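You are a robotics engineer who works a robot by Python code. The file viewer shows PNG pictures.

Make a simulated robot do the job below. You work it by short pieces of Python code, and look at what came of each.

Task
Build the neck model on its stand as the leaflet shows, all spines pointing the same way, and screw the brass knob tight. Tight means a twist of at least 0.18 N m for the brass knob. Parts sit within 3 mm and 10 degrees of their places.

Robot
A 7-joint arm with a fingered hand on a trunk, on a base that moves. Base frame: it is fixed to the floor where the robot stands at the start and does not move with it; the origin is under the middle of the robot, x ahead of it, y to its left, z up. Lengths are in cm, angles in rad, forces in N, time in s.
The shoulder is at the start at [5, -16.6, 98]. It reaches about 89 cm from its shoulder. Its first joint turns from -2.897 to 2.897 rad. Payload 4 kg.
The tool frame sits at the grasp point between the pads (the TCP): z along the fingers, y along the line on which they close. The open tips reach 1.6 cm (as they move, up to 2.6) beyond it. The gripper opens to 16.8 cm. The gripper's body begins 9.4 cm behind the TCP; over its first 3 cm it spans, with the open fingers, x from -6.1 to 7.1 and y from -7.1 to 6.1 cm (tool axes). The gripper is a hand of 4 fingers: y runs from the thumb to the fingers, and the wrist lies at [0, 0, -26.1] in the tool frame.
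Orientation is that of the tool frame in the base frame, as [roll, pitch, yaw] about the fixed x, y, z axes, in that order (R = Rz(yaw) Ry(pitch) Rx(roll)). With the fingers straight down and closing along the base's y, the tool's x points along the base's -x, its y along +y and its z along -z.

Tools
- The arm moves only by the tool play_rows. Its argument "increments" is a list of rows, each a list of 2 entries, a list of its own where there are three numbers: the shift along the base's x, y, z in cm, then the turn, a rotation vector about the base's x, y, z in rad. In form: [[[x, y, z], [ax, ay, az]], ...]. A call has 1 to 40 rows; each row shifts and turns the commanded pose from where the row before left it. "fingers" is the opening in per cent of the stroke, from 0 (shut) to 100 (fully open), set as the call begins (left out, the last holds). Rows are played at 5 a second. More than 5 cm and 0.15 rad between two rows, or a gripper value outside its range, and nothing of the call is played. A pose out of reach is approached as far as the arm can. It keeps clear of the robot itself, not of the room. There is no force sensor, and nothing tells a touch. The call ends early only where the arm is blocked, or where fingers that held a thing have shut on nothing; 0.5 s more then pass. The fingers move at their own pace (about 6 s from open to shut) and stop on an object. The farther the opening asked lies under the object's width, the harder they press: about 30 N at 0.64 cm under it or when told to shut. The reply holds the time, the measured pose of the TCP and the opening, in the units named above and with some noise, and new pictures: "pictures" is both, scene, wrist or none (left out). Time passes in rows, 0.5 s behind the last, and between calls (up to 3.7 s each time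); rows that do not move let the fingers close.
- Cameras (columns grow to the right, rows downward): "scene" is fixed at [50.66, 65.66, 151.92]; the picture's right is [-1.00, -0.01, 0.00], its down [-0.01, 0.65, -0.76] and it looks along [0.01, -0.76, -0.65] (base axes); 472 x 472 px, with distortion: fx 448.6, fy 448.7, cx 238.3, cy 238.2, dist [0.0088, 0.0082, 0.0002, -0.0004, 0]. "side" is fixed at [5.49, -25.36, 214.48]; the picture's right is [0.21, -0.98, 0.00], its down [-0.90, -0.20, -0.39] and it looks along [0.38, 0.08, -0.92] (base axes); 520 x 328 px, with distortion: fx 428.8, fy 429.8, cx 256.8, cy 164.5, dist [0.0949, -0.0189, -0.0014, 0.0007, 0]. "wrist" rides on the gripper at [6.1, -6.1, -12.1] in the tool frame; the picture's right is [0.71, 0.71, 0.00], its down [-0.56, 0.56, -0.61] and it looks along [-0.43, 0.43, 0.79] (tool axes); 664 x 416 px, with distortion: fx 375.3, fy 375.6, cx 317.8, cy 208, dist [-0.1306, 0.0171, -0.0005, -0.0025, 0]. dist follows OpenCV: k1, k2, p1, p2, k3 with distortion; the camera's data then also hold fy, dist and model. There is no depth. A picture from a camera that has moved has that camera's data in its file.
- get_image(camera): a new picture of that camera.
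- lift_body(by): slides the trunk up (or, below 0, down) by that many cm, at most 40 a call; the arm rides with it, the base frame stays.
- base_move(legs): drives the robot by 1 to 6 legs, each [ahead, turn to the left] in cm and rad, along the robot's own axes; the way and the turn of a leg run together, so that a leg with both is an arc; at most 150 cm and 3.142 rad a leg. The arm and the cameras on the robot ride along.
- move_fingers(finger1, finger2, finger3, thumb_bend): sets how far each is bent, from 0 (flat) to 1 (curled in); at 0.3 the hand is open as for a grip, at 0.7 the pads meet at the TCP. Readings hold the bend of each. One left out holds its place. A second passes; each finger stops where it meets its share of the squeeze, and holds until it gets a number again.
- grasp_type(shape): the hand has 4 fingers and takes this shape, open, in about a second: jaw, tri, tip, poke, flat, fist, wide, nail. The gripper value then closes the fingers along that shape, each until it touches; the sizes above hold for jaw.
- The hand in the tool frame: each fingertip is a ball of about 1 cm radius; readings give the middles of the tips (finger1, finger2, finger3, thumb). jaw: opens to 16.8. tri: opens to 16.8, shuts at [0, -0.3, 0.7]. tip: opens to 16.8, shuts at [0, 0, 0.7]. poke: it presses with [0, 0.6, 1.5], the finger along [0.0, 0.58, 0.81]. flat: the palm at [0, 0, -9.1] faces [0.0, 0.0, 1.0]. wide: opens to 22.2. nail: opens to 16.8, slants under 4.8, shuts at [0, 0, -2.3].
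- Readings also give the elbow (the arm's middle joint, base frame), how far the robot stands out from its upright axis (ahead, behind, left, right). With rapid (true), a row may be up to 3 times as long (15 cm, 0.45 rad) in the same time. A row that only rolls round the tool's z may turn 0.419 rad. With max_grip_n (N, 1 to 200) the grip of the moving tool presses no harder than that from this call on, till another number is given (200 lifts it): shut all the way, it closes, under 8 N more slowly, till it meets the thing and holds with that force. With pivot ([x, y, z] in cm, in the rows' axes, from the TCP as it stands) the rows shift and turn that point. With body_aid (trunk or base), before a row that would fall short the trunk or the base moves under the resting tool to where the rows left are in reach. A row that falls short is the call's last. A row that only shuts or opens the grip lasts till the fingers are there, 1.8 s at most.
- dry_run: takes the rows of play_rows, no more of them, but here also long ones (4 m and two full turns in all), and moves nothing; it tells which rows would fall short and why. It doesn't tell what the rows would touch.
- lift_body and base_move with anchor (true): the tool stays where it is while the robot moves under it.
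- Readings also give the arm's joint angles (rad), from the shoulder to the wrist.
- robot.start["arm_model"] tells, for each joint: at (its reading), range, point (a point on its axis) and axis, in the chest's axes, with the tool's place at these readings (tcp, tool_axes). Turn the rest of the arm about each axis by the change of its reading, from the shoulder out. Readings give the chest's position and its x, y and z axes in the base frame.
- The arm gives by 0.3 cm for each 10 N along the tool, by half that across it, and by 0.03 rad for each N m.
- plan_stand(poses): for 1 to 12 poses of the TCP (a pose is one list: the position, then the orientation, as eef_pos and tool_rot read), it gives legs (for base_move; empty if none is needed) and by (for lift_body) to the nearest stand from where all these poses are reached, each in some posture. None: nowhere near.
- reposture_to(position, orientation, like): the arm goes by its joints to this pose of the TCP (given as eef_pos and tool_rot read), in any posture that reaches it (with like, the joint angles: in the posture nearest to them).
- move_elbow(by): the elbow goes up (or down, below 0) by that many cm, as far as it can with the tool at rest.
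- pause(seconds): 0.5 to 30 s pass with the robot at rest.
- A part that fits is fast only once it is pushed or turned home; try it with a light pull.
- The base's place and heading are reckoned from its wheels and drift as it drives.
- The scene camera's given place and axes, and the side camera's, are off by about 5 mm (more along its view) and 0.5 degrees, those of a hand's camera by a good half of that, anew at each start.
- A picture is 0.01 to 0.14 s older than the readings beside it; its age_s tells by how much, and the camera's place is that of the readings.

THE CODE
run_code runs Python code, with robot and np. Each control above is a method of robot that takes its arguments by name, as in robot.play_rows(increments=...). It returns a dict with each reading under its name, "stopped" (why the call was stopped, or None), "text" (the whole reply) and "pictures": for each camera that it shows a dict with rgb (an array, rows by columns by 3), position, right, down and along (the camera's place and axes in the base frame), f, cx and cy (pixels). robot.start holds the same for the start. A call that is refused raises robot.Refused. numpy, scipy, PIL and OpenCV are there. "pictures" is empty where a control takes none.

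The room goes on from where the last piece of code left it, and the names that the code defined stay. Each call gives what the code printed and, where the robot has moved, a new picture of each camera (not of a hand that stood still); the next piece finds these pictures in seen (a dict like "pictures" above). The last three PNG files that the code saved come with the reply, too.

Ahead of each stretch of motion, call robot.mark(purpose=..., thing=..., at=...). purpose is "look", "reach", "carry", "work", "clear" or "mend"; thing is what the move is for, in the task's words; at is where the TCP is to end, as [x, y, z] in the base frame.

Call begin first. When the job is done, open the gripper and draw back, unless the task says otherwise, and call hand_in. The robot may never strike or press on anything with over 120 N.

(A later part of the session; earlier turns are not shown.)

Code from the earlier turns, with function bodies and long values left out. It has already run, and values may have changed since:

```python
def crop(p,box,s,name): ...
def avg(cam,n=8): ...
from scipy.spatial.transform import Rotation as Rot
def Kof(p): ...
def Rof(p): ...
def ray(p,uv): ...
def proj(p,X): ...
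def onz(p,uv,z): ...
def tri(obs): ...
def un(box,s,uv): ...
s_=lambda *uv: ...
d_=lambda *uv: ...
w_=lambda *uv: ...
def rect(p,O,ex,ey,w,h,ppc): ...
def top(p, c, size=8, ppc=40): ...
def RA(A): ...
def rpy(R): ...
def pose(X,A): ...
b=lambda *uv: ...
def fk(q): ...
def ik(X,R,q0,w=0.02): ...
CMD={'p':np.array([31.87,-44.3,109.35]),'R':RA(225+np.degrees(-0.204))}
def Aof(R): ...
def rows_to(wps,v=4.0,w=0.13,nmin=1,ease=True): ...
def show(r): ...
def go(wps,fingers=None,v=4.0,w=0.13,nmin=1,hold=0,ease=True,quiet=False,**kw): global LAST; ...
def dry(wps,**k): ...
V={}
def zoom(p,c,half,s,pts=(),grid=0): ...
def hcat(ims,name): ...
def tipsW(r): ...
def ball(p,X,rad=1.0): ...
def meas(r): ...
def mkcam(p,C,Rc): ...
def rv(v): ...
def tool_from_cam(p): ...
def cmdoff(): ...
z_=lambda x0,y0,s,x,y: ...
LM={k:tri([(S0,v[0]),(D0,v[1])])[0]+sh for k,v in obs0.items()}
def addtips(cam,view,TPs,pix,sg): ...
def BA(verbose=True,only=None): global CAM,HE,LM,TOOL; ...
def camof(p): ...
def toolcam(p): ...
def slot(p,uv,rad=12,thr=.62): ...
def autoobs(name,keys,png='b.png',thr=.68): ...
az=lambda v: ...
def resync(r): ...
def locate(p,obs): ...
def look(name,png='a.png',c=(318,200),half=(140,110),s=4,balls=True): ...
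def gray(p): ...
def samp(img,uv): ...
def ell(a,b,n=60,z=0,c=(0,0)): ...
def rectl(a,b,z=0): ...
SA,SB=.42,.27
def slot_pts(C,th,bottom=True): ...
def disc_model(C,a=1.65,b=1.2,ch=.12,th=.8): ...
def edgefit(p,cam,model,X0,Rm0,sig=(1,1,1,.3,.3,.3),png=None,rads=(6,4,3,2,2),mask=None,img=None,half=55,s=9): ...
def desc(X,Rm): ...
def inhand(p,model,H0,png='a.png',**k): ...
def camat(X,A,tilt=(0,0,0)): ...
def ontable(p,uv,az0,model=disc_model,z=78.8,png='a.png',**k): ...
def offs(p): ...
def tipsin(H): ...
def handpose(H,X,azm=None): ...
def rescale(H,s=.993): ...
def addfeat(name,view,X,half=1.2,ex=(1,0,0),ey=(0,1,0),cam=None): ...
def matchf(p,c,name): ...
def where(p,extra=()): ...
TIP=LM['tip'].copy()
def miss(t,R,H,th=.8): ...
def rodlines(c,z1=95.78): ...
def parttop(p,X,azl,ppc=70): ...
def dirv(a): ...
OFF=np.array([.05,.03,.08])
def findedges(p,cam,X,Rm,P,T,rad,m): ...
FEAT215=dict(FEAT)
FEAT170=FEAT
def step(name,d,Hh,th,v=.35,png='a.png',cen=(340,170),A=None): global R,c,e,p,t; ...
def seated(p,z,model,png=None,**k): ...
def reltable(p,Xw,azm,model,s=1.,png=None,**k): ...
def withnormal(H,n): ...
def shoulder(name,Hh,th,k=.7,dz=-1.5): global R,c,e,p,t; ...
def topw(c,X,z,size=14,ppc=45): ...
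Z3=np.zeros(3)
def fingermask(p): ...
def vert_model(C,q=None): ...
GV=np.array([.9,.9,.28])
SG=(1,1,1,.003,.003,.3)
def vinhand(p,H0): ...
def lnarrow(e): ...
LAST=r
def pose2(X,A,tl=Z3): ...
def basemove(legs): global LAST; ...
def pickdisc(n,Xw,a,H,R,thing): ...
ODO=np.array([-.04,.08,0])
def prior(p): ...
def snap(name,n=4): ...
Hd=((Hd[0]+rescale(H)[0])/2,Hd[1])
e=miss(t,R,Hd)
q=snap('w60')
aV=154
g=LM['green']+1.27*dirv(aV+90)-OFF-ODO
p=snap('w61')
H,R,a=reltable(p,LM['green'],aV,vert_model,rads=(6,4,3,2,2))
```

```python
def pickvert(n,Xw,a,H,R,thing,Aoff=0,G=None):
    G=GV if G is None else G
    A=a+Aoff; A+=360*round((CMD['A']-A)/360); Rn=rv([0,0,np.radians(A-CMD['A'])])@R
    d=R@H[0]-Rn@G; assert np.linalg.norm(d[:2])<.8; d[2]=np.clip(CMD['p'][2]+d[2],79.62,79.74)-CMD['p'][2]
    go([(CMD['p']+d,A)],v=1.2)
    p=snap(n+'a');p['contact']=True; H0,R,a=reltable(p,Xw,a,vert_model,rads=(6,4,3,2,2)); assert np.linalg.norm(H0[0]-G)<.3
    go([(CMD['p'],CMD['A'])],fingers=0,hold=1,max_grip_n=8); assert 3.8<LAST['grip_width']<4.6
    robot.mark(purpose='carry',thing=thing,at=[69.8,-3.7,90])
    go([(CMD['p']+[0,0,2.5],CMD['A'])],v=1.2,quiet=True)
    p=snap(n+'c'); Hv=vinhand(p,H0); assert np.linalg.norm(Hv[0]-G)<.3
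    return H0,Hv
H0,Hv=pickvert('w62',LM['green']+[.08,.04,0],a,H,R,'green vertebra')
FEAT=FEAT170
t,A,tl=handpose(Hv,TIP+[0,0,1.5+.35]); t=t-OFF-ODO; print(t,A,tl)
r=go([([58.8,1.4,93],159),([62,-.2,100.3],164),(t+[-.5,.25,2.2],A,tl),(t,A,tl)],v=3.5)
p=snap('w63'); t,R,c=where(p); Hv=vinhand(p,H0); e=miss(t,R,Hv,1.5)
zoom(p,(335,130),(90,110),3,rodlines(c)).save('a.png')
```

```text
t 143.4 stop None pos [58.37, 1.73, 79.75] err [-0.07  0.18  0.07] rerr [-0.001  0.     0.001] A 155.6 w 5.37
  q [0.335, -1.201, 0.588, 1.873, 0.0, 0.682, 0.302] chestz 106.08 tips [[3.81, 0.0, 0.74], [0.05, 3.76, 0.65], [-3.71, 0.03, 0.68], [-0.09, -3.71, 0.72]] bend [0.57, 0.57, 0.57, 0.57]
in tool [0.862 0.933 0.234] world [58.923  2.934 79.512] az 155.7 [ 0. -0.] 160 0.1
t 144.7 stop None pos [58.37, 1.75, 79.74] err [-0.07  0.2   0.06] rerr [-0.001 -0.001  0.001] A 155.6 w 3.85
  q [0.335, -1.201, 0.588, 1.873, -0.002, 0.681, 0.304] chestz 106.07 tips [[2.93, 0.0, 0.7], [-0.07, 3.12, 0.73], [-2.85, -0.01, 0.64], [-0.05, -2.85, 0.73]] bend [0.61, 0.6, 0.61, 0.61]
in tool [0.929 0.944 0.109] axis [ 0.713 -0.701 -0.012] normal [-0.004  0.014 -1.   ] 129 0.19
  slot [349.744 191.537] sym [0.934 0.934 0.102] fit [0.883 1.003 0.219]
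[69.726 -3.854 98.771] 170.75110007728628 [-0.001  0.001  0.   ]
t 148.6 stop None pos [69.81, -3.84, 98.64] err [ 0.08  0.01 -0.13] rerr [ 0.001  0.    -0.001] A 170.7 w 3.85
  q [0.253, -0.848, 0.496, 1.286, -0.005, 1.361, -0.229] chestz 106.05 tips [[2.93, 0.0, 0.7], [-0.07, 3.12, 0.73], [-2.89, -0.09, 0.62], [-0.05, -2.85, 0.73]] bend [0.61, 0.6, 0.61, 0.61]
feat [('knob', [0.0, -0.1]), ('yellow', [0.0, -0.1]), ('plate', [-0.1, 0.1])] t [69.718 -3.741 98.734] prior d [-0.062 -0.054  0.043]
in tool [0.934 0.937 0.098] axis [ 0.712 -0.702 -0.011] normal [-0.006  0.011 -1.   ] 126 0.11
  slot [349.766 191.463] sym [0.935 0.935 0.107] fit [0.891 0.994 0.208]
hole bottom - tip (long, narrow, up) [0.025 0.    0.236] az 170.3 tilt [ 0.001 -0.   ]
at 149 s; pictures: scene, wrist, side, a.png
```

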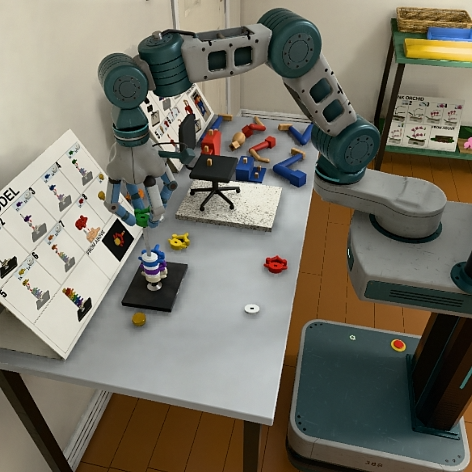

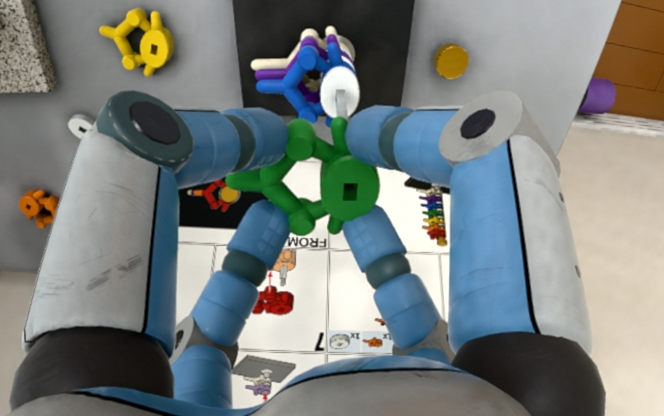

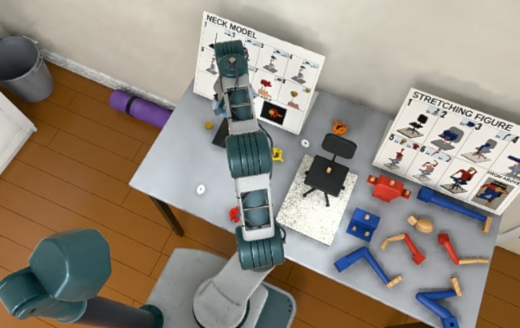

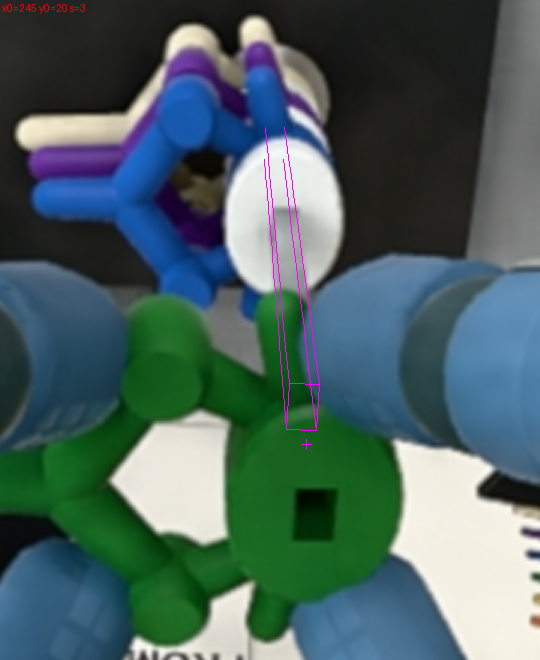

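```python
step('w64',np.r_[-e[:2]*.6,-e[2]-.82],Hv,1.5,v=.4,png=None)
H=inhand(p,vert_model,H0,png=None,rads=(4,3,2,2),sig=SG)
if e[2]<-.7 and np.linalg.norm(e[:2])<.1: shoulder('w65',Hv,1.5,dz=-1.55)
```

```text
t 150.0 stop None pos [69.73, -3.75, 97.85] err [-0.01  0.11  0.14] rerr [ 0.001  0.    -0.001] A 170.7 w 3.96
  q [0.26, -0.859, 0.503, 1.309, -0.002, 1.332, -0.227] chestz 106.05 tips [[2.92, 0.02, 0.63], [0.06, 3.05, 0.75], [-2.89, -0.09, 0.62], [-0.01, -2.76, 0.63]] bend [0.61, 0.6, 0.61, 0.61]
feat [('knob', [-0.2, 0.1]), ('yellow', [0.1, -0.1]), ('plate', [-0.0, 0.1])] t [69.697 -3.734 97.793] prior d [ 0.056 -0.089 -0.016]
hole bottom - tip (long, narrow, up) [ 0.045 -0.004 -0.704] az 170.3 tilt [ 0.001 -0.001]
in tool [0.923 0.95  0.106] axis [ 0.712 -0.702 -0.017] normal [-0.01   0.013 -1.   ] 124 0.1
t 151.7 stop None pos [69.71, -3.72, 96.86] err [-0.06  0.14 -0.01] rerr [ 0.001  0.    -0.001] A 170.7 w 3.94
  q [0.265, -0.864, 0.513, 1.325, -0.002, 1.306, -0.227] chestz 106.05 tips [[2.92, 0.02, 0.63], [0.06, 3.05, 0.75], [-2.89, -0.09, 0.62], [-0.01, -2.76, 0.63]] bend [0.61, 0.6, 0.61, 0.61]
feat [('knob', [-0.1, 0.1]), ('yellow', [0.1, -0.1]), ('plate', [-0.1, 0.1])] t [69.749 -3.711 96.887] prior d [ 0.04  -0.092  0.024]
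hole bottom - tip (long, narrow, up) [-0.003 -0.035 -1.61 ] az 170.3 tilt [ 0. -0.]
at 152 s; pictures: scene, wrist, side, a.png
```

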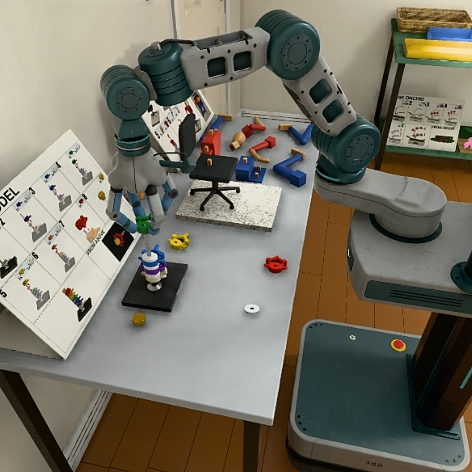

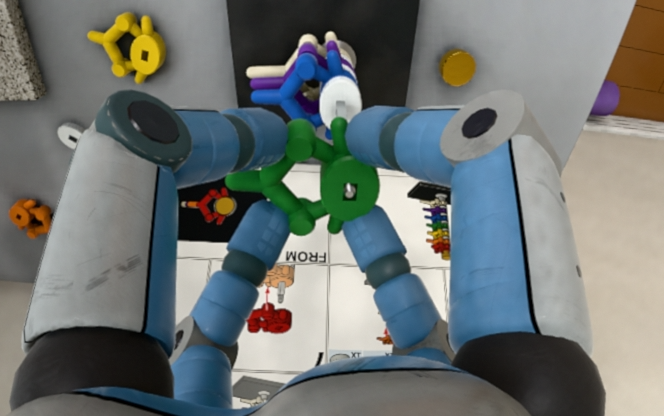

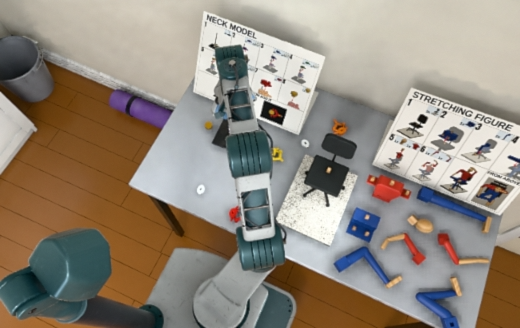

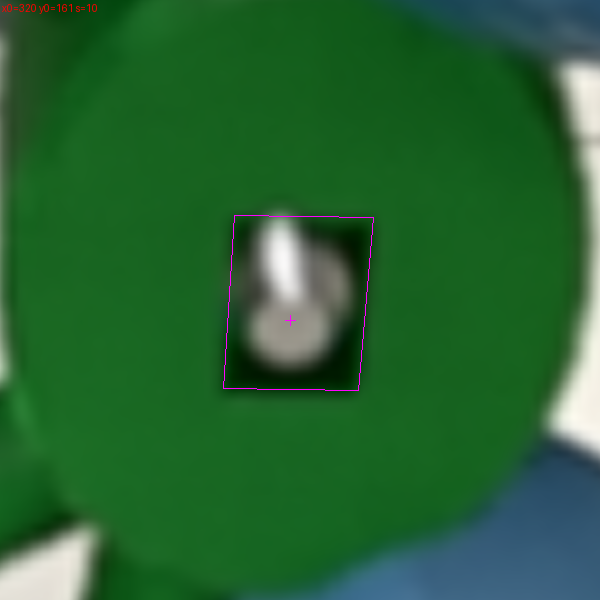

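```python
r=go([(np.r_[CMD['p'][:2],90.15],CMD['A'])],v=1.4)
robot.mark(purpose='clear',thing='green vertebra',at=[69.7,-3.7,100])
r=go([(CMD['p'],CMD['A'])],fingers=36,max_grip_n=200,quiet=True)
q=snap('w66'); seated(q,89.87,vert_model,rads=(4,3,2,2))
r=robot.grasp_type(shape='nail')
aD=178.5; g=LM['dB']-OFF-ODO; tl=dirv(aD+90)*0.06
robot.mark(purpose='reach',thing='fourth white disc',at=[float(g[0]),float(g[1]),77.1])
r=go([(np.r_[CMD['p'][:2],97],172),([68,-3,100.3],180),([58,.6,97],203),(np.r_[g[:2]+[.8,-.2],86],aD+45,tl),(np.r_[g[:2],79.4],aD+45,tl)],fingers=20,v=2.2)
p=snap('w67');p['contact']=True; H,R,a=reltable(p,LM['dB'],aD,disc_model,.993)
hcat([zoom(q,(326,185),(90,100),3),zoom(p,(318,190),(90,80),4)],'a.png')
```

```text
t 153.7 stop None pos [69.83, -3.68, 90.11] err [ 0.06  0.18 -0.04] rerr [ 0.001  0.    -0.001] A 170.7 w 3.94
  q [0.295, -0.901, 0.593, 1.436, -0.002, 1.114, -0.22] chestz 106.05 tips [[2.92, 0.02, 0.63], [0.06, 3.05, 0.75], [-2.89, -0.09, 0.62], [0.03, -2.82, 0.68]] bend [0.61, 0.6, 0.61, 0.61]
seat X [70.015 -2.352 89.965] az 170.4 normal [ 0.008 -0.014] expected 89.87 132 0.2
t 160.6 stop None pos [48.39, 3.54, 79.43] err [-0.03  0.07  0.03] rerr [ 0.003 -0.001  0.001] A 223.6 w 3.39
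  q [0.41, -1.569, 0.447, 2.135, 0.056, 0.522, -0.621] chestz 105.84 tips [[12.38, 0.07, -1.27], [-0.01, 2.6, -2.41], [-12.45, -0.03, -1.24], [-0.04, -2.6, -2.4]] bend [0.05, 0.69, 0.05, 0.45]
in tool [-0.033 -0.092  0.559] world [48.45   3.529 78.87 ] az 178.3 [ 0. -0.] 131 0.11
at 161 s; pictures: scene, wrist, side, a.png
```

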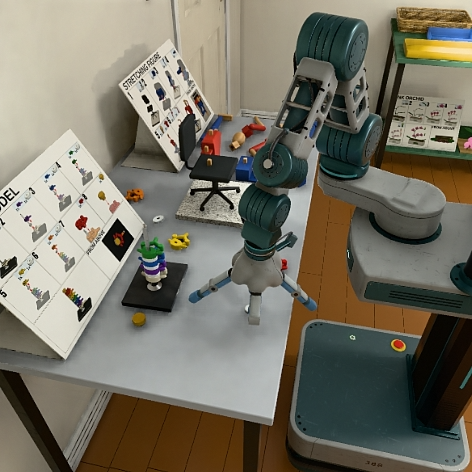

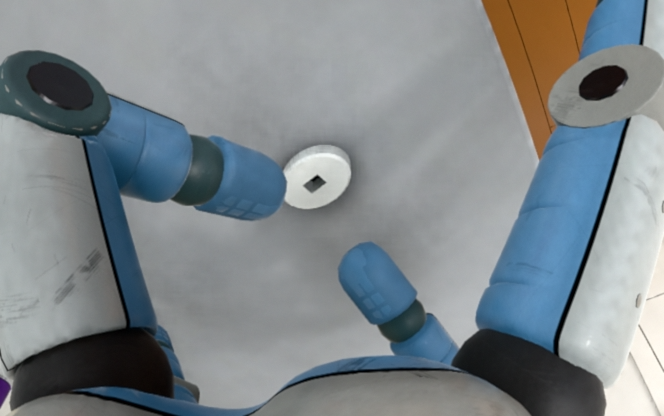

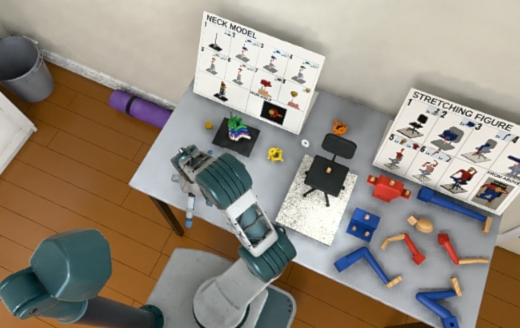

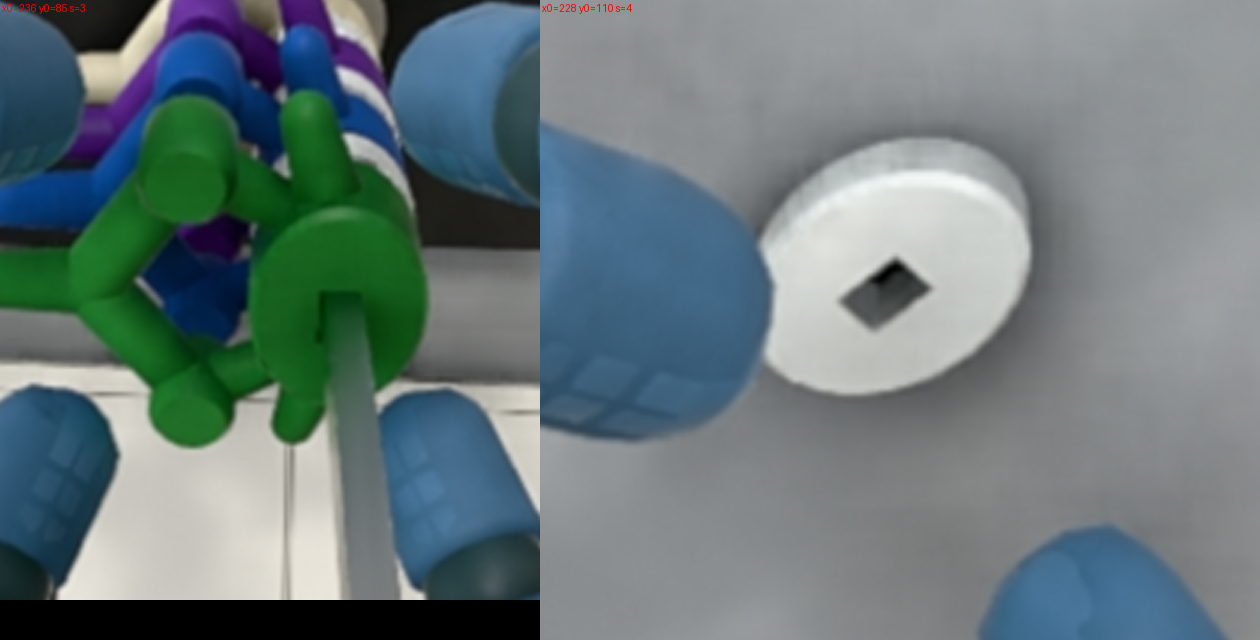

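```python
H0,H=pickdisc('w68',LM['dB'],a,(H[0]+[0,0,.03],H[1]),R,'fourth white disc')
assert abs(H[0][2]+1.55)<.12
FEAT=FEAT215
Hd=rescale(withnormal(H,(H[1][0,2],H[1][1,2]+.012)))
t,A,tl=handpose(Hd,TIP+[0,0,.8+.35]); t=t-OFF-ODO; print(t,A,tl)
r=go([([49.5,3.3,92],221),([56,1.5,99.3],219),(t+[-.6,.2,2.6],A,tl),(t,A,tl)],v=3.6)
p=snap('w69'); t,R,c=where(p); H=inhand(p,disc_model,H,png=None); Hd=((Hd[0]+rescale(H)[0])/2,Hd[1]); e=miss(t,R,Hd)
zoom(p,(318,160),(70,100),3,rodlines(c)).save('a.png')
```

```text
t 161.6 stop None pos [48.54, 3.44, 76.91] err [-0.06  0.06 -0.13] rerr [ 0.001 -0.001  0.007] A 223.7 w 3.39
  q [0.407, -1.555, 0.522, 2.131, 0.054, 0.45, -0.625] chestz 105.84 tips [[12.38, 0.07, -1.27], [-0.01, 2.6, -2.41], [-12.45, -0.03, -1.24], [-0.04, -2.6, -2.4]] bend [0.05, 0.69, 0.05, 0.45]
in tool [ 0.031  0.044 -1.862] world [48.414  3.561 78.787] az 179.1 [0.    0.001] 139 0.11
t 163.4 stop None pos [48.78, 3.47, 77.28] err [0.18 0.09 0.24] rerr [ 0.004 -0.009  0.003] A 223.5 w 1.62
  q [0.407, -1.562, 0.517, 2.136, 0.061, 0.445, -0.623] chestz 105.84 tips [[10.93, -0.02, -0.07], [-0.03, 1.78, -2.32], [-11.79, -0.04, -0.85], [0.02, -1.79, -2.43]] bend [0.18, 0.74, 0.11, 0.52]
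in tool [ 0.007  0.046 -1.636] axis [ 0.997  0.012 -0.077] normal [-0.077 -0.013 -0.997] 101 0.1
tips in part [array([10.768,  0.226, -2.399]), array([ 0.036, -1.742,  0.662]), array([-11.823,  -0.056,   0.122]), array([0.052, 1.827, 0.814])]
t 164.9 stop None pos [48.6, 3.54, 79.6] err [0.   0.16 0.06] rerr [ 0.004 -0.001  0.007] A 223.7 w 1.58
  q [0.405, -1.557, 0.442, 2.14, 0.056, 0.524, -0.628] chestz 105.84 tips [[10.27, 0.04, 0.3], [-0.03, 1.78, -2.32], [-10.28, 0.01, 0.19], [0.02, -1.79, -2.43]] bend [0.23, 0.74, 0.23, 0.52]
in tool [ 0.019  0.016 -1.643] axis [ 0.997  0.007 -0.073] normal [-0.073 -0.01  -0.997] 99 0.1
tips in part [array([10.083,  0.073, -2.682]), array([ 0.013, -1.771,  0.662]), array([-10.404,  -0.057,  -1.08 ]), array([0.046, 1.798, 0.803])]
[70.169 -2.551 96.204] 215.77558330260618 [-0.01  -0.072 -0.001]
t 168.2 stop None pos [70.14, -2.53, 96.26] err [-0.03  0.02  0.06] rerr [-0.001  0.002  0.004] A 216.0 w 1.57
  q [0.316, -0.993, 0.52, 1.34, 0.122, 1.223, -1.056] chestz 106.04 tips [[10.27, 0.04, 0.3], [0.03, 1.77, -2.32], [-10.16, 0.08, 0.24], [0.02, -1.57, -2.4]] bend [0.23, 0.74, 0.23, 0.52]
feat [('c2', [-0.0, -0.0]), ('knob', [0.1, -0.1])] t [70.094 -2.486 96.223] prior d [-0.08 -0.04 -0.05]
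in tool [ 0.024  0.071 -1.646] axis [ 0.997  0.005 -0.075] normal [-0.075  0.052 -0.996] 102 0.12
hole bottom - tip (long, narrow, up) [0.076 0.03  0.292] az 170.5 tilt [0.004 0.002]
at 168 s; pictures: scene, wrist, side, a.png
```

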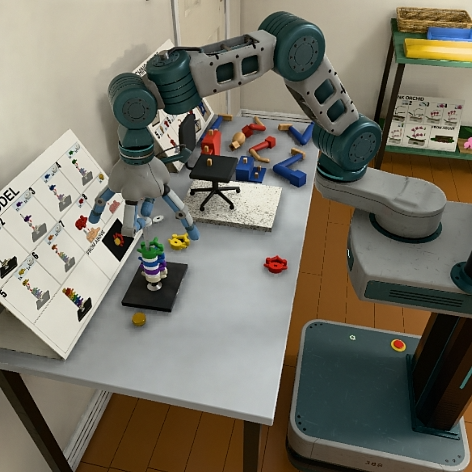

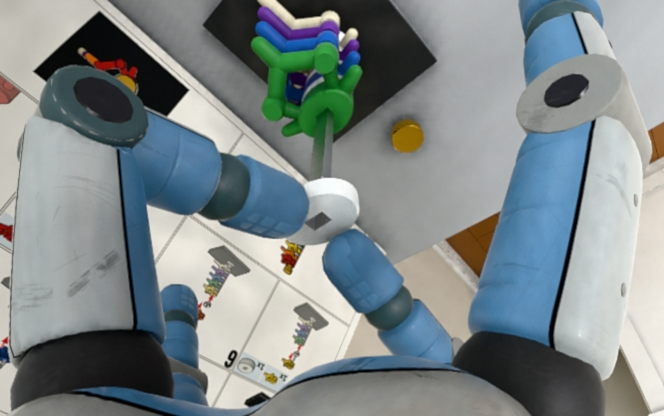

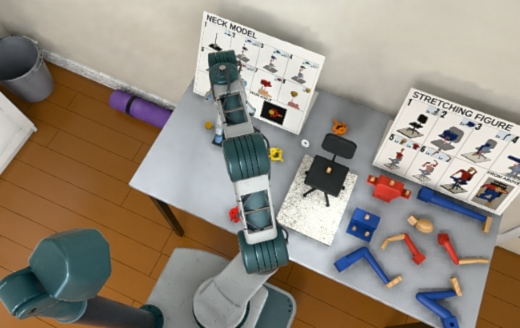

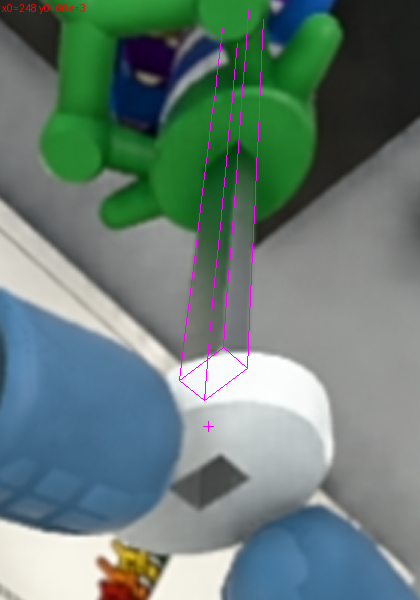

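```python
p=snap('w69b',6); H=inhand(p,disc_model,H,png='b.png',s=6)
Hd=rescale(withnormal(H,(H[1][0,2],H[1][1,2]*.95)))
def reaim(Hh,th,gap):
    tn,A,tl=handpose(Hh,TIP+[0,0,th+gap]); return (tn-(t-CMD['p']),A-np.degrees(Rot.from_matrix(R@CMD['R'].T).as_rotvec()[2]),tl)
wp=reaim(Hd,.8,.15); print(wp)
r=go([wp],v=.2,w=.025)
p=snap('w70'); t,R,c=where(p); H=inhand(p,disc_model,H,png=None); e=miss(t,R,Hd); miss(t,R,rescale(H))
zoom(p,(318,160),(70,100),3,rodlines(c)).save('a.png')
```

```text
in tool [ 0.02   0.075 -1.64 ] axis [ 0.997  0.004 -0.076] normal [-0.076  0.051 -0.996] 103 0.11
(array([70.265, -2.489, 96.069]), np.float64(215.3234563425569), array([ 0.035, -0.083, -0.001]))
t 169.1 stop None pos [70.32, -2.49, 96.07] err [ 0.06 -0.    0.  ] rerr [0.004 0.001 0.001] A 215.4 w 1.67
  q [0.353, -0.997, 0.508, 1.363, 0.002, 1.18, -0.967] chestz 106.03 tips [[10.27, 0.04, 0.3], [0.0, 1.77, -2.39], [-10.16, 0.08, 0.24], [0.03, -1.73, -2.4]] bend [0.23, 0.74, 0.23, 0.52]
feat [('c2', [-0.1, -0.1]), ('knob', [0.2, -0.0])] t [70.181 -2.373 96.118] prior d [-0.11   0.003 -0.027]
in tool [ 0.018  0.032 -1.663] axis [ 0.997  0.016 -0.072] normal [-0.072  0.012 -0.997] 105 0.1
hole bottom - tip (long, narrow, up) [ 0.014 -0.046  0.18 ] az 170.3 tilt [ 0.002 -0.003]
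hole bottom - tip (long, narrow, up) [ 0.01  -0.031  0.201] az 169.6 tilt [-0.007 -0.038]
at 169 s; pictures: scene, wrist, side, b.png, a.png
```

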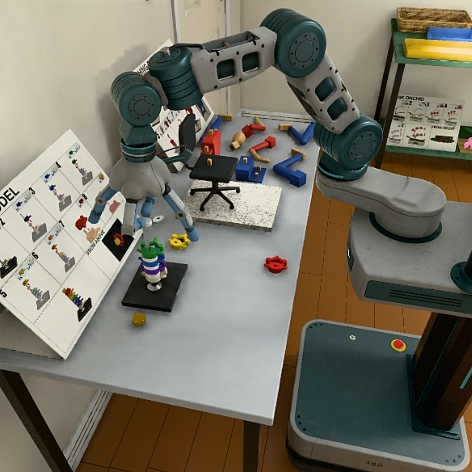

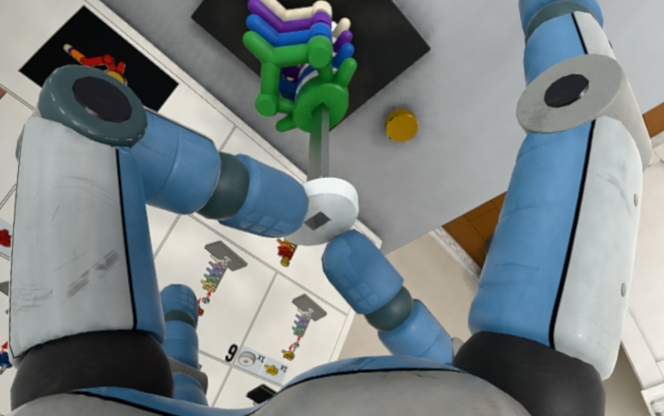

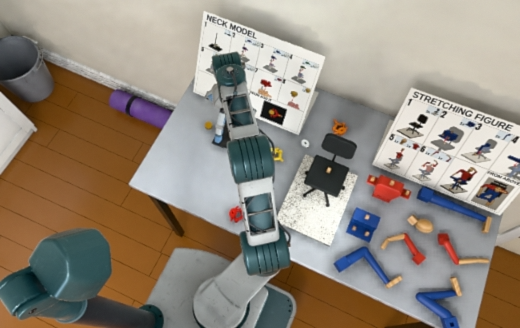

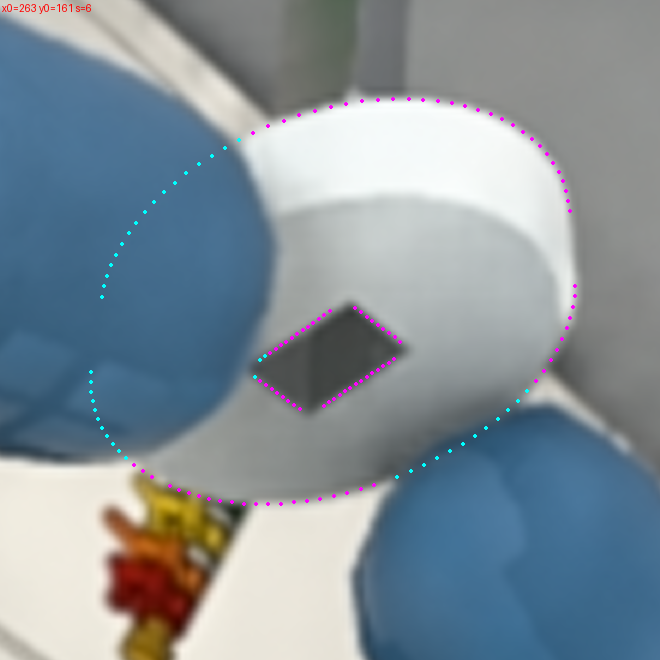

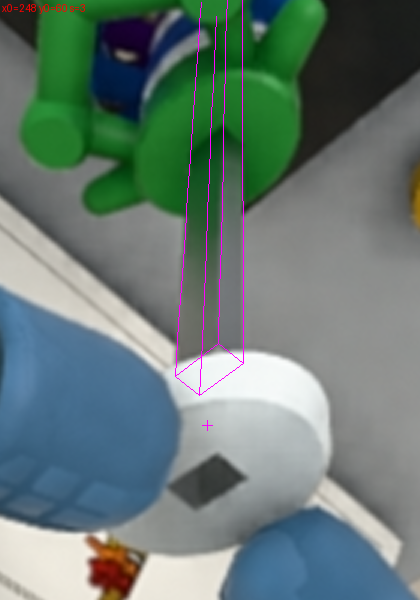

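```python
Hd=rescale(withnormal(H,(-.073,.025)))
wp=reaim(Hd,.8,-.8)
r=go([wp],v=.35)
p=snap('w71'); t,R,c=where(p); H=inhand(p,disc_model,H,png=None); e=miss(t,R,Hd); miss(t,R,rescale(H))
u=proj(toolcam(p),Hd[0]); zoom(p,u,(30,30),10,[proj(toolcam(p),Hd[0]+rectl(SA,SB)@Hd[1].T),proj(c,TIP)]).save('a.png')
```

```text
t 170.2 stop None pos [70.31, -2.53, 95.06] err [ 0.04  0.   -0.01] rerr [ 0.001 -0.002 -0.001] A 216.0 w 1.67
  q [0.346, -1.005, 0.525, 1.374, 0.054, 1.164, -1.009] chestz 106.04 tips [[10.27, 0.04, 0.3], [0.0, 1.77, -2.39], [-10.16, 0.08, 0.24], [0.03, -1.73, -2.4]] bend [0.23, 0.74, 0.23, 0.52]
feat [('c2', [0.0, -0.0]), ('knob', [0.0, 0.0])] t [70.207 -2.444 95.026] prior d [-0.023  0.015  0.005]
in tool [ 0.019  0.035 -1.662] axis [ 0.997  0.002 -0.073] normal [-0.073  0.007 -0.997] 102 0.1
hole bottom - tip (long, narrow, up) [-0.025  0.024 -0.89 ] az 170.1 tilt [-0.003 -0.001]
hole bottom - tip (long, narrow, up) [-0.024  0.007 -0.891] az 170.9 tilt [-0.005 -0.019]
at 170 s; pictures: scene, wrist, side, a.png
```

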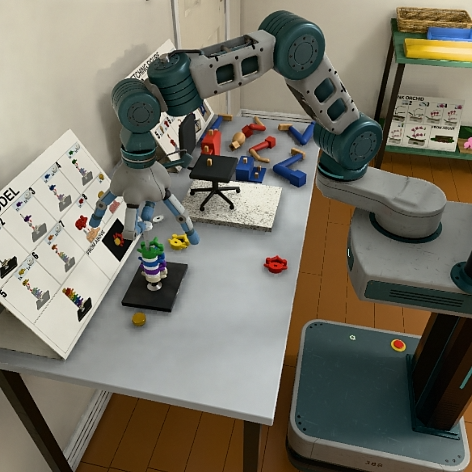

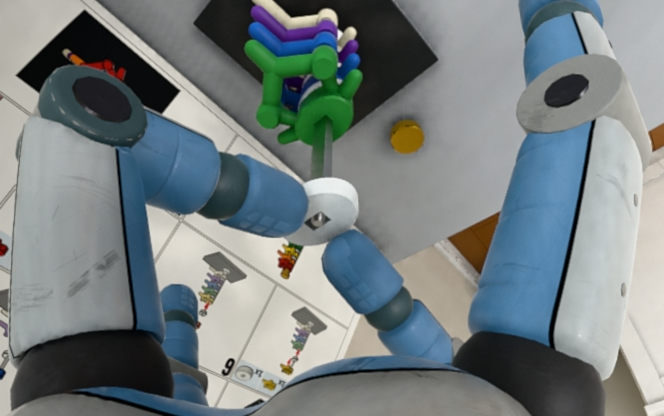

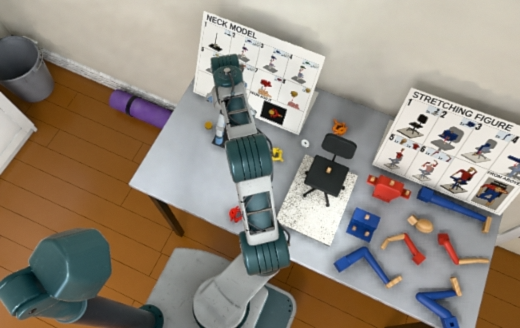

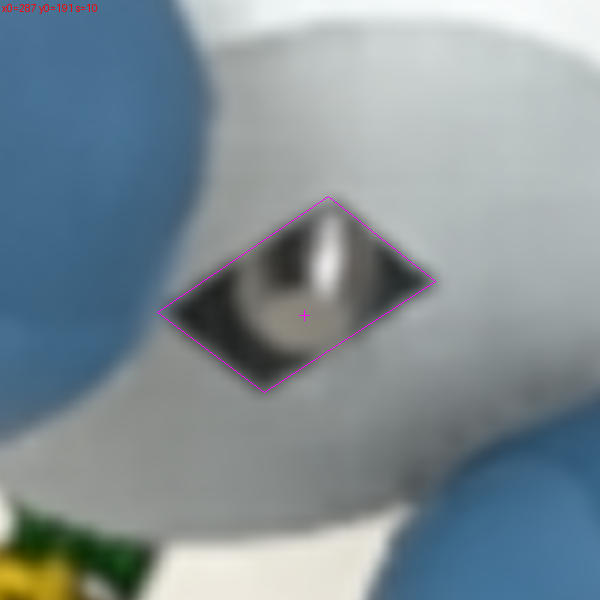

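```python
shoulder('w72',Hd,.8,dz=-1.6)
for v in ('w32','w33'):
    X,Rm,i=edgefit(V[v],CAM[v],vert_model,LM['yellow'],rv([0,0,np.radians(143)]),sig=(.1,.1,.01,.0005,.0005,.3),rads=(3,2,1.5,1.5)); print(desc(X,Rm),i['med'])
```

```text
t 171.3 stop None pos [70.27, -2.46, 94.28] err [ 0.02  0.05 -0.08] rerr [-0.    -0.003 -0.001] A 216.0 w 1.67
  q [0.349, -1.011, 0.532, 1.386, 0.054, 1.145, -1.005] chestz 106.03 tips [[10.27, 0.04, 0.3], [0.0, 1.77, -2.39], [-10.16, 0.08, 0.24], [0.03, -1.73, -2.4]] bend [0.23, 0.74, 0.23, 0.52]
feat [('c2', [-0.2, -0.1]), ('knob', [0.2, 0.1])] t [70.182 -2.399 94.317] prior d [-0.048 -0.012 -0.01 ]
hole bottom - tip (long, narrow, up) [ 0.008 -0.017 -1.599] az 170.1 tilt [-0.004 -0.001]
X [ 66.973 -17.05   79.505] az 150.3 normal [ 0. -0.] 0.1
X [ 66.971 -17.056  79.505] az 150.5 normal [ 0. -0.] 0.11
at 171 s; pictures: scene, wrist, side, a.png
```

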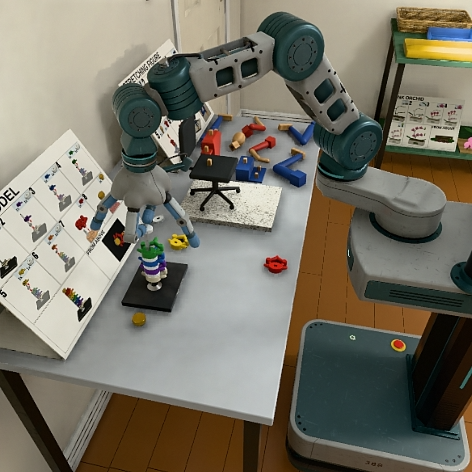

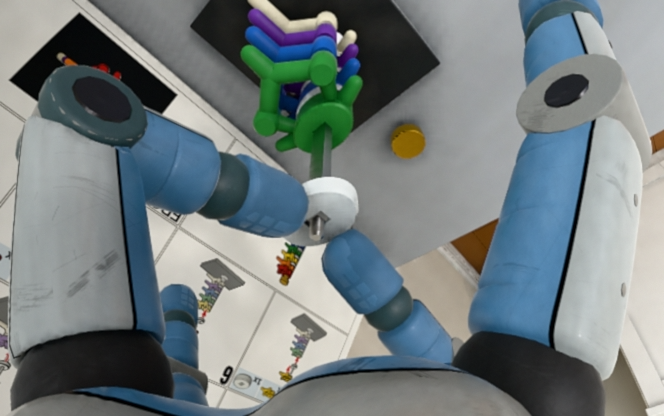

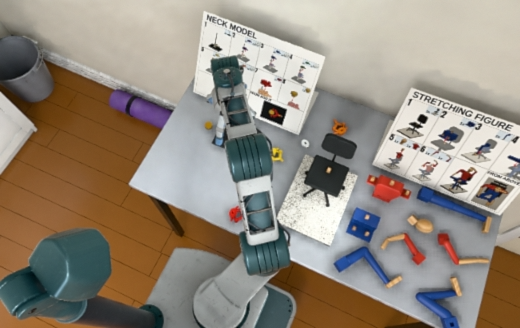

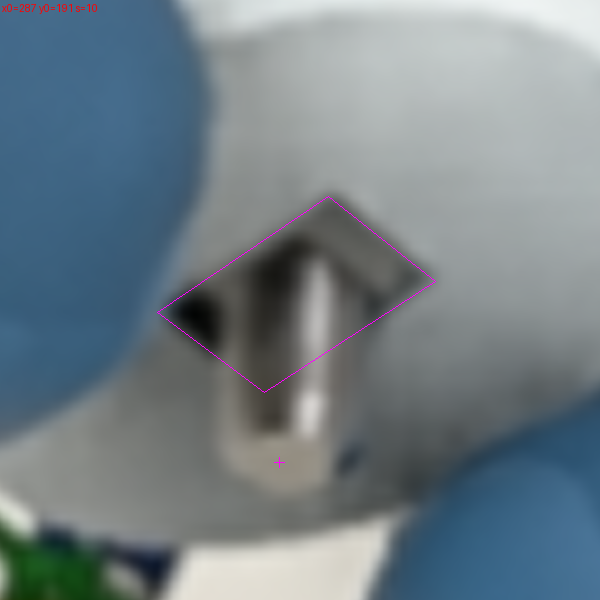

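```python
r=go([(np.r_[CMD['p'][:2],89.15],CMD['A'])],v=1.3)
robot.mark(purpose='clear',thing='fourth white disc',at=[70,-2.4,100])
r=go([(CMD['p'],CMD['A'])],fingers=22,max_grip_n=200,quiet=True)
q=snap('w73'); seated(q,90.65,disc_model)
r=go([(np.r_[CMD['p'][:2],94],CMD['A'])],v=2.5,quiet=True)
r=robot.grasp_type(shape='jaw')
aV=150.4; g=LM['yellow']+1.27*dirv(aV+90)-OFF-ODO
robot.mark(purpose='reach',thing='yellow vertebra',at=[float(g[0]),float(g[1]),79.8])
r=go([(np.r_[CMD['p'][:2],98.5],211,Z3),([69.5,-5,100.5],198),([66.8,-16,98.5],172),(np.r_[g[:2],91],aV+3),(np.r_[g[:2],82.5],aV)],fingers=33,v=2.4)
p=snap('w74');p['contact']=True; H,R,a=reltable(p,LM['yellow'],aV,vert_model,rads=(6,4,3,2,2))
hcat([zoom(q,(316,185),(70,100),3),zoom(p,(326,150),(90,80),4)],'a.png')
```

```text
t 173.3 stop None pos [70.43, -2.57, 89.2] err [ 0.18 -0.06  0.05] rerr [ 0.001 -0.004 -0.   ] A 216.0 w 1.63
  q [0.367, -1.03, 0.606, 1.456, 0.04, 1.002, -0.99] chestz 106.04 tips [[10.27, 0.04, 0.3], [0.0, 1.77, -2.39], [-10.16, 0.08, 0.24], [0.03, -1.73, -2.4]] bend [0.23, 0.74, 0.23, 0.52]
seat X [70.158 -2.441 90.723] az 170.8 normal [ 0.023 -0.027] expected 90.65 107 0.11
t 180.3 stop None pos [66.36, -18.25, 82.53] err [ 0.03 -0.04  0.03] rerr [-0.001  0.002  0.006] A 150.8 w 5.51
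  q [0.532, -0.894, 0.585, 1.752, -0.002, 0.803, -0.115] chestz 106.02 tips [[3.72, 0.0, 0.72], [0.07, 3.68, 0.78], [-3.69, 0.01, 0.62], [0.02, -3.69, 0.64]] bend [0.57, 0.57, 0.57, 0.57]
in tool [0.889 0.965 2.927] world [ 67.009 -17.009  79.568] az 150.6 [ 0. -0.] 165 0.2
at 180 s; pictures: scene, wrist, side, a.png
```

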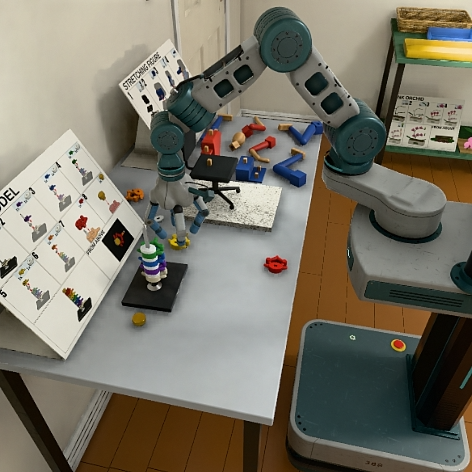

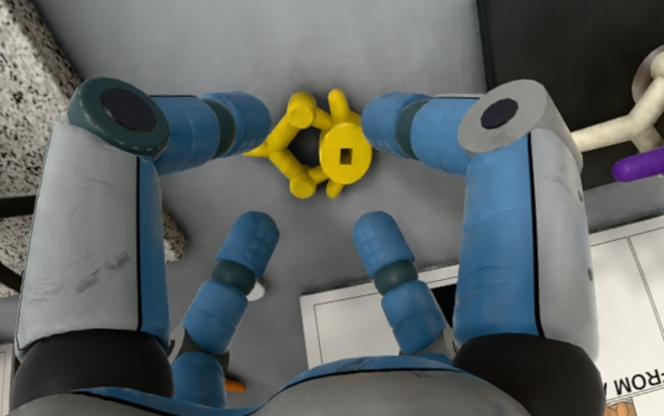

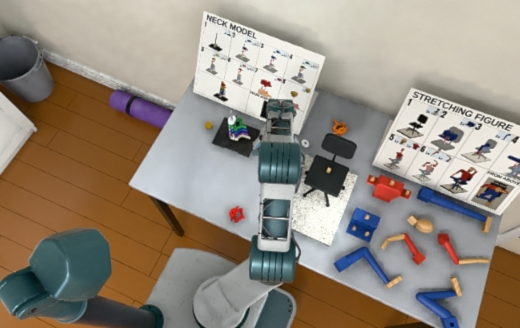

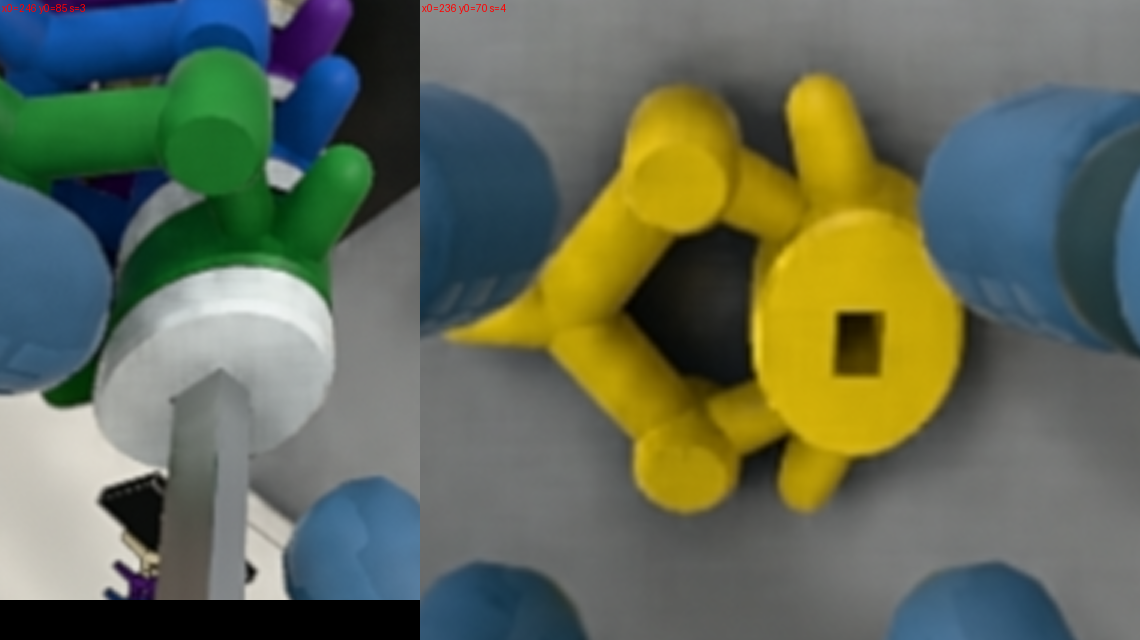

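```python
H0,Hv=pickvert('w75',LM['yellow'],a,H,R,'yellow vertebra')
FEAT=FEAT170; FEAT.pop('yellow'); addfeat('plate2','w33',onz(CAM['w33'],(26,72),79.55),.9)
t,A,tl=handpose(Hv,TIP+[0,0,1.5+.35]); t=t-OFF-ODO; print(t,A,tl)
r=go([([66.5,-17.8,93],155),([67.4,-13,100.3],162),(t+[-.15,-.6,2.2],A,tl),(t,A,tl)],v=3.5)
p=snap('w76'); t,R,c=where(p); Hv=vinhand(p,H0); e=miss(t,R,Hv,1.5)
zoom(p,(335,130),(90,110),3,rodlines(c)).save('a.png')
```

```text
t 181.5 stop None pos [66.38, -18.05, 79.65] err [-0.02  0.15 -0.09] rerr [-0.     0.002  0.003] A 150.8 w 5.51
  q [0.525, -0.887, 0.649, 1.756, -0.002, 0.735, -0.117] chestz 106.02 tips [[3.72, 0.0, 0.72], [0.07, 3.68, 0.78], [-3.69, 0.01, 0.62], [0.02, -3.69, 0.64]] bend [0.57, 0.57, 0.57, 0.57]
in tool [0.882 0.819 0.211] world [ 66.898 -16.892  79.503] az 150.4 [ 0. -0.] 164 0.2
t 182.9 stop None pos [66.37, -18.03, 79.65] err [-0.03  0.17 -0.09] rerr [-0.     0.002  0.003] A 150.8 w 3.96
  q [0.525, -0.887, 0.649, 1.756, -0.002, 0.735, -0.115] chestz 106.02 tips [[2.85, 0.05, 0.72], [0.01, 3.04, 0.72], [-2.89, -0.03, 0.63], [-0.02, -2.78, 0.62]] bend [0.61, 0.6, 0.61, 0.61]
in tool [0.944 0.889 0.099] axis [ 0.72  -0.694 -0.008] normal [ 0.001  0.013 -1.   ] 140 0.11
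  slot [349.121 190.591] sym [0.92  0.92  0.165] fit [0.901 0.945 0.209]
[69.769 -3.836 98.795] 171.33082803272075 [ 0.001  0.    -0.   ]
t 187.0 stop None pos [69.81, -3.64, 98.67] err [ 0.04  0.2  -0.12] rerr [ 0.002  0.001 -0.003] A 171.2 w 3.9
  q [0.223, -0.808, 0.48, 1.309, -0.016, 1.353, -0.236] chestz 105.97 tips [[2.85, 0.05, 0.72], [0.01, 3.04, 0.72], [-2.89, -0.03, 0.63], [-0.06, -2.86, 0.69]] bend [0.61, 0.6, 0.61, 0.61]
feat [('knob', [-0.1, 0.1]), ('plate', [0.0, 0.0]), ('plate2', [-0.0, -0.0])] t [69.787 -3.73  98.728] prior d [ 0.056 -0.099  0.011]
in tool [0.921 0.902 0.13 ] axis [ 0.72  -0.694 -0.008] normal [-0.001  0.011 -1.   ] 133 0.11
  slot [348.829 190.59 ] sym [0.912 0.912 0.165] fit [0.879 0.955 0.24 ]
hole bottom - tip (long, narrow, up) [-0.022  0.009  0.191] az 170.1 tilt [ 0.001 -0.002]
at 187 s; pictures: scene, wrist, side, a.png
```

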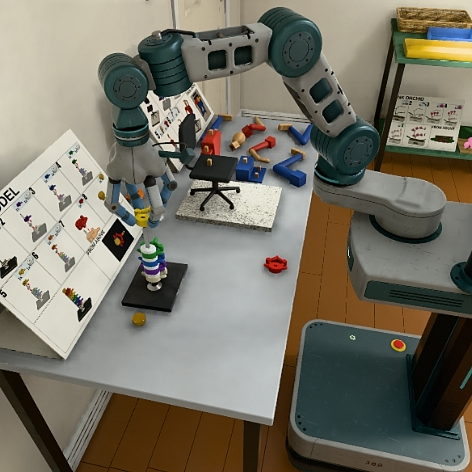

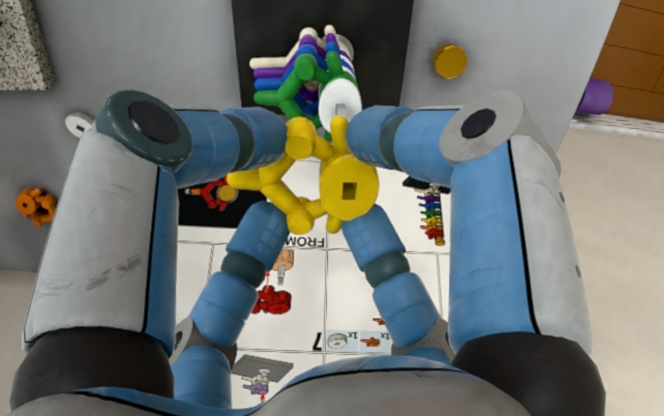

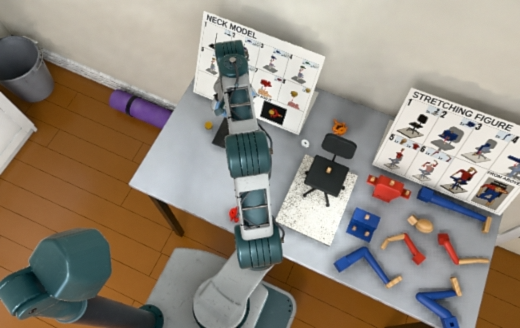

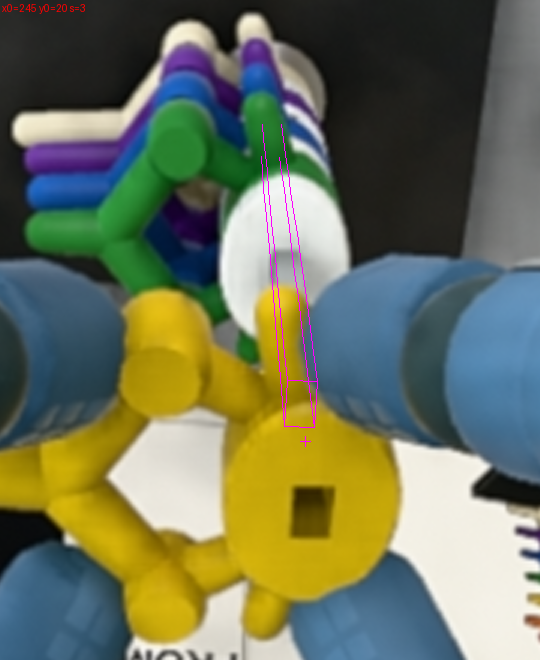

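```python
step('w77',np.r_[-e[:2]*.6,-e[2]-.82],Hv,1.5,v=.4,png=None)
H=inhand(p,vert_model,H0,png=None,rads=(4,3,2,2),sig=SG)
if e[2]<-.65 and np.linalg.norm(e[:2])<.1: shoulder('w78',Hv,1.5,dz=-1.55)
S=avg('scene',6); Dd=avg('side',6)
cS=mkcam(S,CAM['S']['position'],Rof(CAM['S'])); cD=mkcam(Dd,CAM['D']['position'],Rof(CAM['D']))
c74=camof(V['w74'])
print('leaflet corner',tri([(c74,(300,294)),(CAM['w2'],z_(105,150,10,398,410)),(cD,d_(892,209))]))
print('plate corner bottom',onz(c74,(187,243),77.95),'top',tri([(CAM['w33'],(46,97)),(cS,(175.3,214.5)),(cD,d_(932,327))]), LM['dE'])
hcat([zoom(V['w33'],(55,130),(55,60),6),zoom(V['w74'],(235,275),(85,55),5)],'b.png')
hcat([zoom(S,(195,160),(50,60),7),zoom(Dd,(330,160),(45,50),8)],'c.png')
```

```text
t 188.3 stop None pos [69.8, -3.82, 97.76] err [ 0.04  0.01 -0.02] rerr [ 0.002  0.001 -0.003] A 171.2 w 3.91
  q [0.23, -0.819, 0.487, 1.333, -0.014, 1.321, -0.234] chestz 105.97 tips [[2.85, 0.05, 0.72], [0.01, 3.04, 0.72], [-2.89, -0.03, 0.63], [-0.06, -2.86, 0.69]] bend [0.61, 0.6, 0.61, 0.61]
feat [('knob', [-0.1, 0.0]), ('plate', [0.0, 0.2]), ('plate2', [0.0, -0.1])] t [69.756 -3.706 97.77 ] prior d [ 0.081 -0.077  0.003]
hole bottom - tip (long, narrow, up) [ 0.012 -0.011 -0.767] az 170.1 tilt [ 0.001 -0.003]
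in tool [0.917 0.906 0.137] axis [ 0.722 -0.692 -0.001] normal [ 0.     0.002 -1.   ] 133 0.19
t 190.1 stop None pos [69.77, -3.77, 96.98] err [ 0.01  0.07 -0.02] rerr [ 0.004 -0.001 -0.005] A 171.1 w 3.96
  q [0.237, -0.827, 0.49, 1.353, -0.012, 1.295, -0.234] chestz 105.97 tips [[2.96, 0.06, 0.55], [0.01, 3.04, 0.72], [-2.89, -0.03, 0.63], [-0.06, -2.86, 0.69]] bend [0.61, 0.6, 0.61, 0.61]
feat [('plate', [-0.1, 0.1]), ('plate2', [0.0, -0.0])] t [69.721 -3.762 97.016] prior d [ 0.043 -0.053  0.058]
hole bottom - tip (long, narrow, up) [ 0.035  0.048 -1.519] az 170.1 tilt [-0.001 -0.004]
leaflet corner (array([ 75.838, -24.688,  78.203]), [array([ 0.7, -0.5]), array([-0.3,  0.9]), array([0.1, 0.3])])
plate corner bottom [ 68.678 -28.557  77.95 ] top (array([ 68.448, -28.223,  79.275]), [array([-2. , -0.3]), array([-0.5,  0.4]), array([-0.1,  0.1])]) [ 72.902 -27.535  78.81 ]
at 190 s; pictures: scene, wrist, side, a.png, b.png, c.png
```

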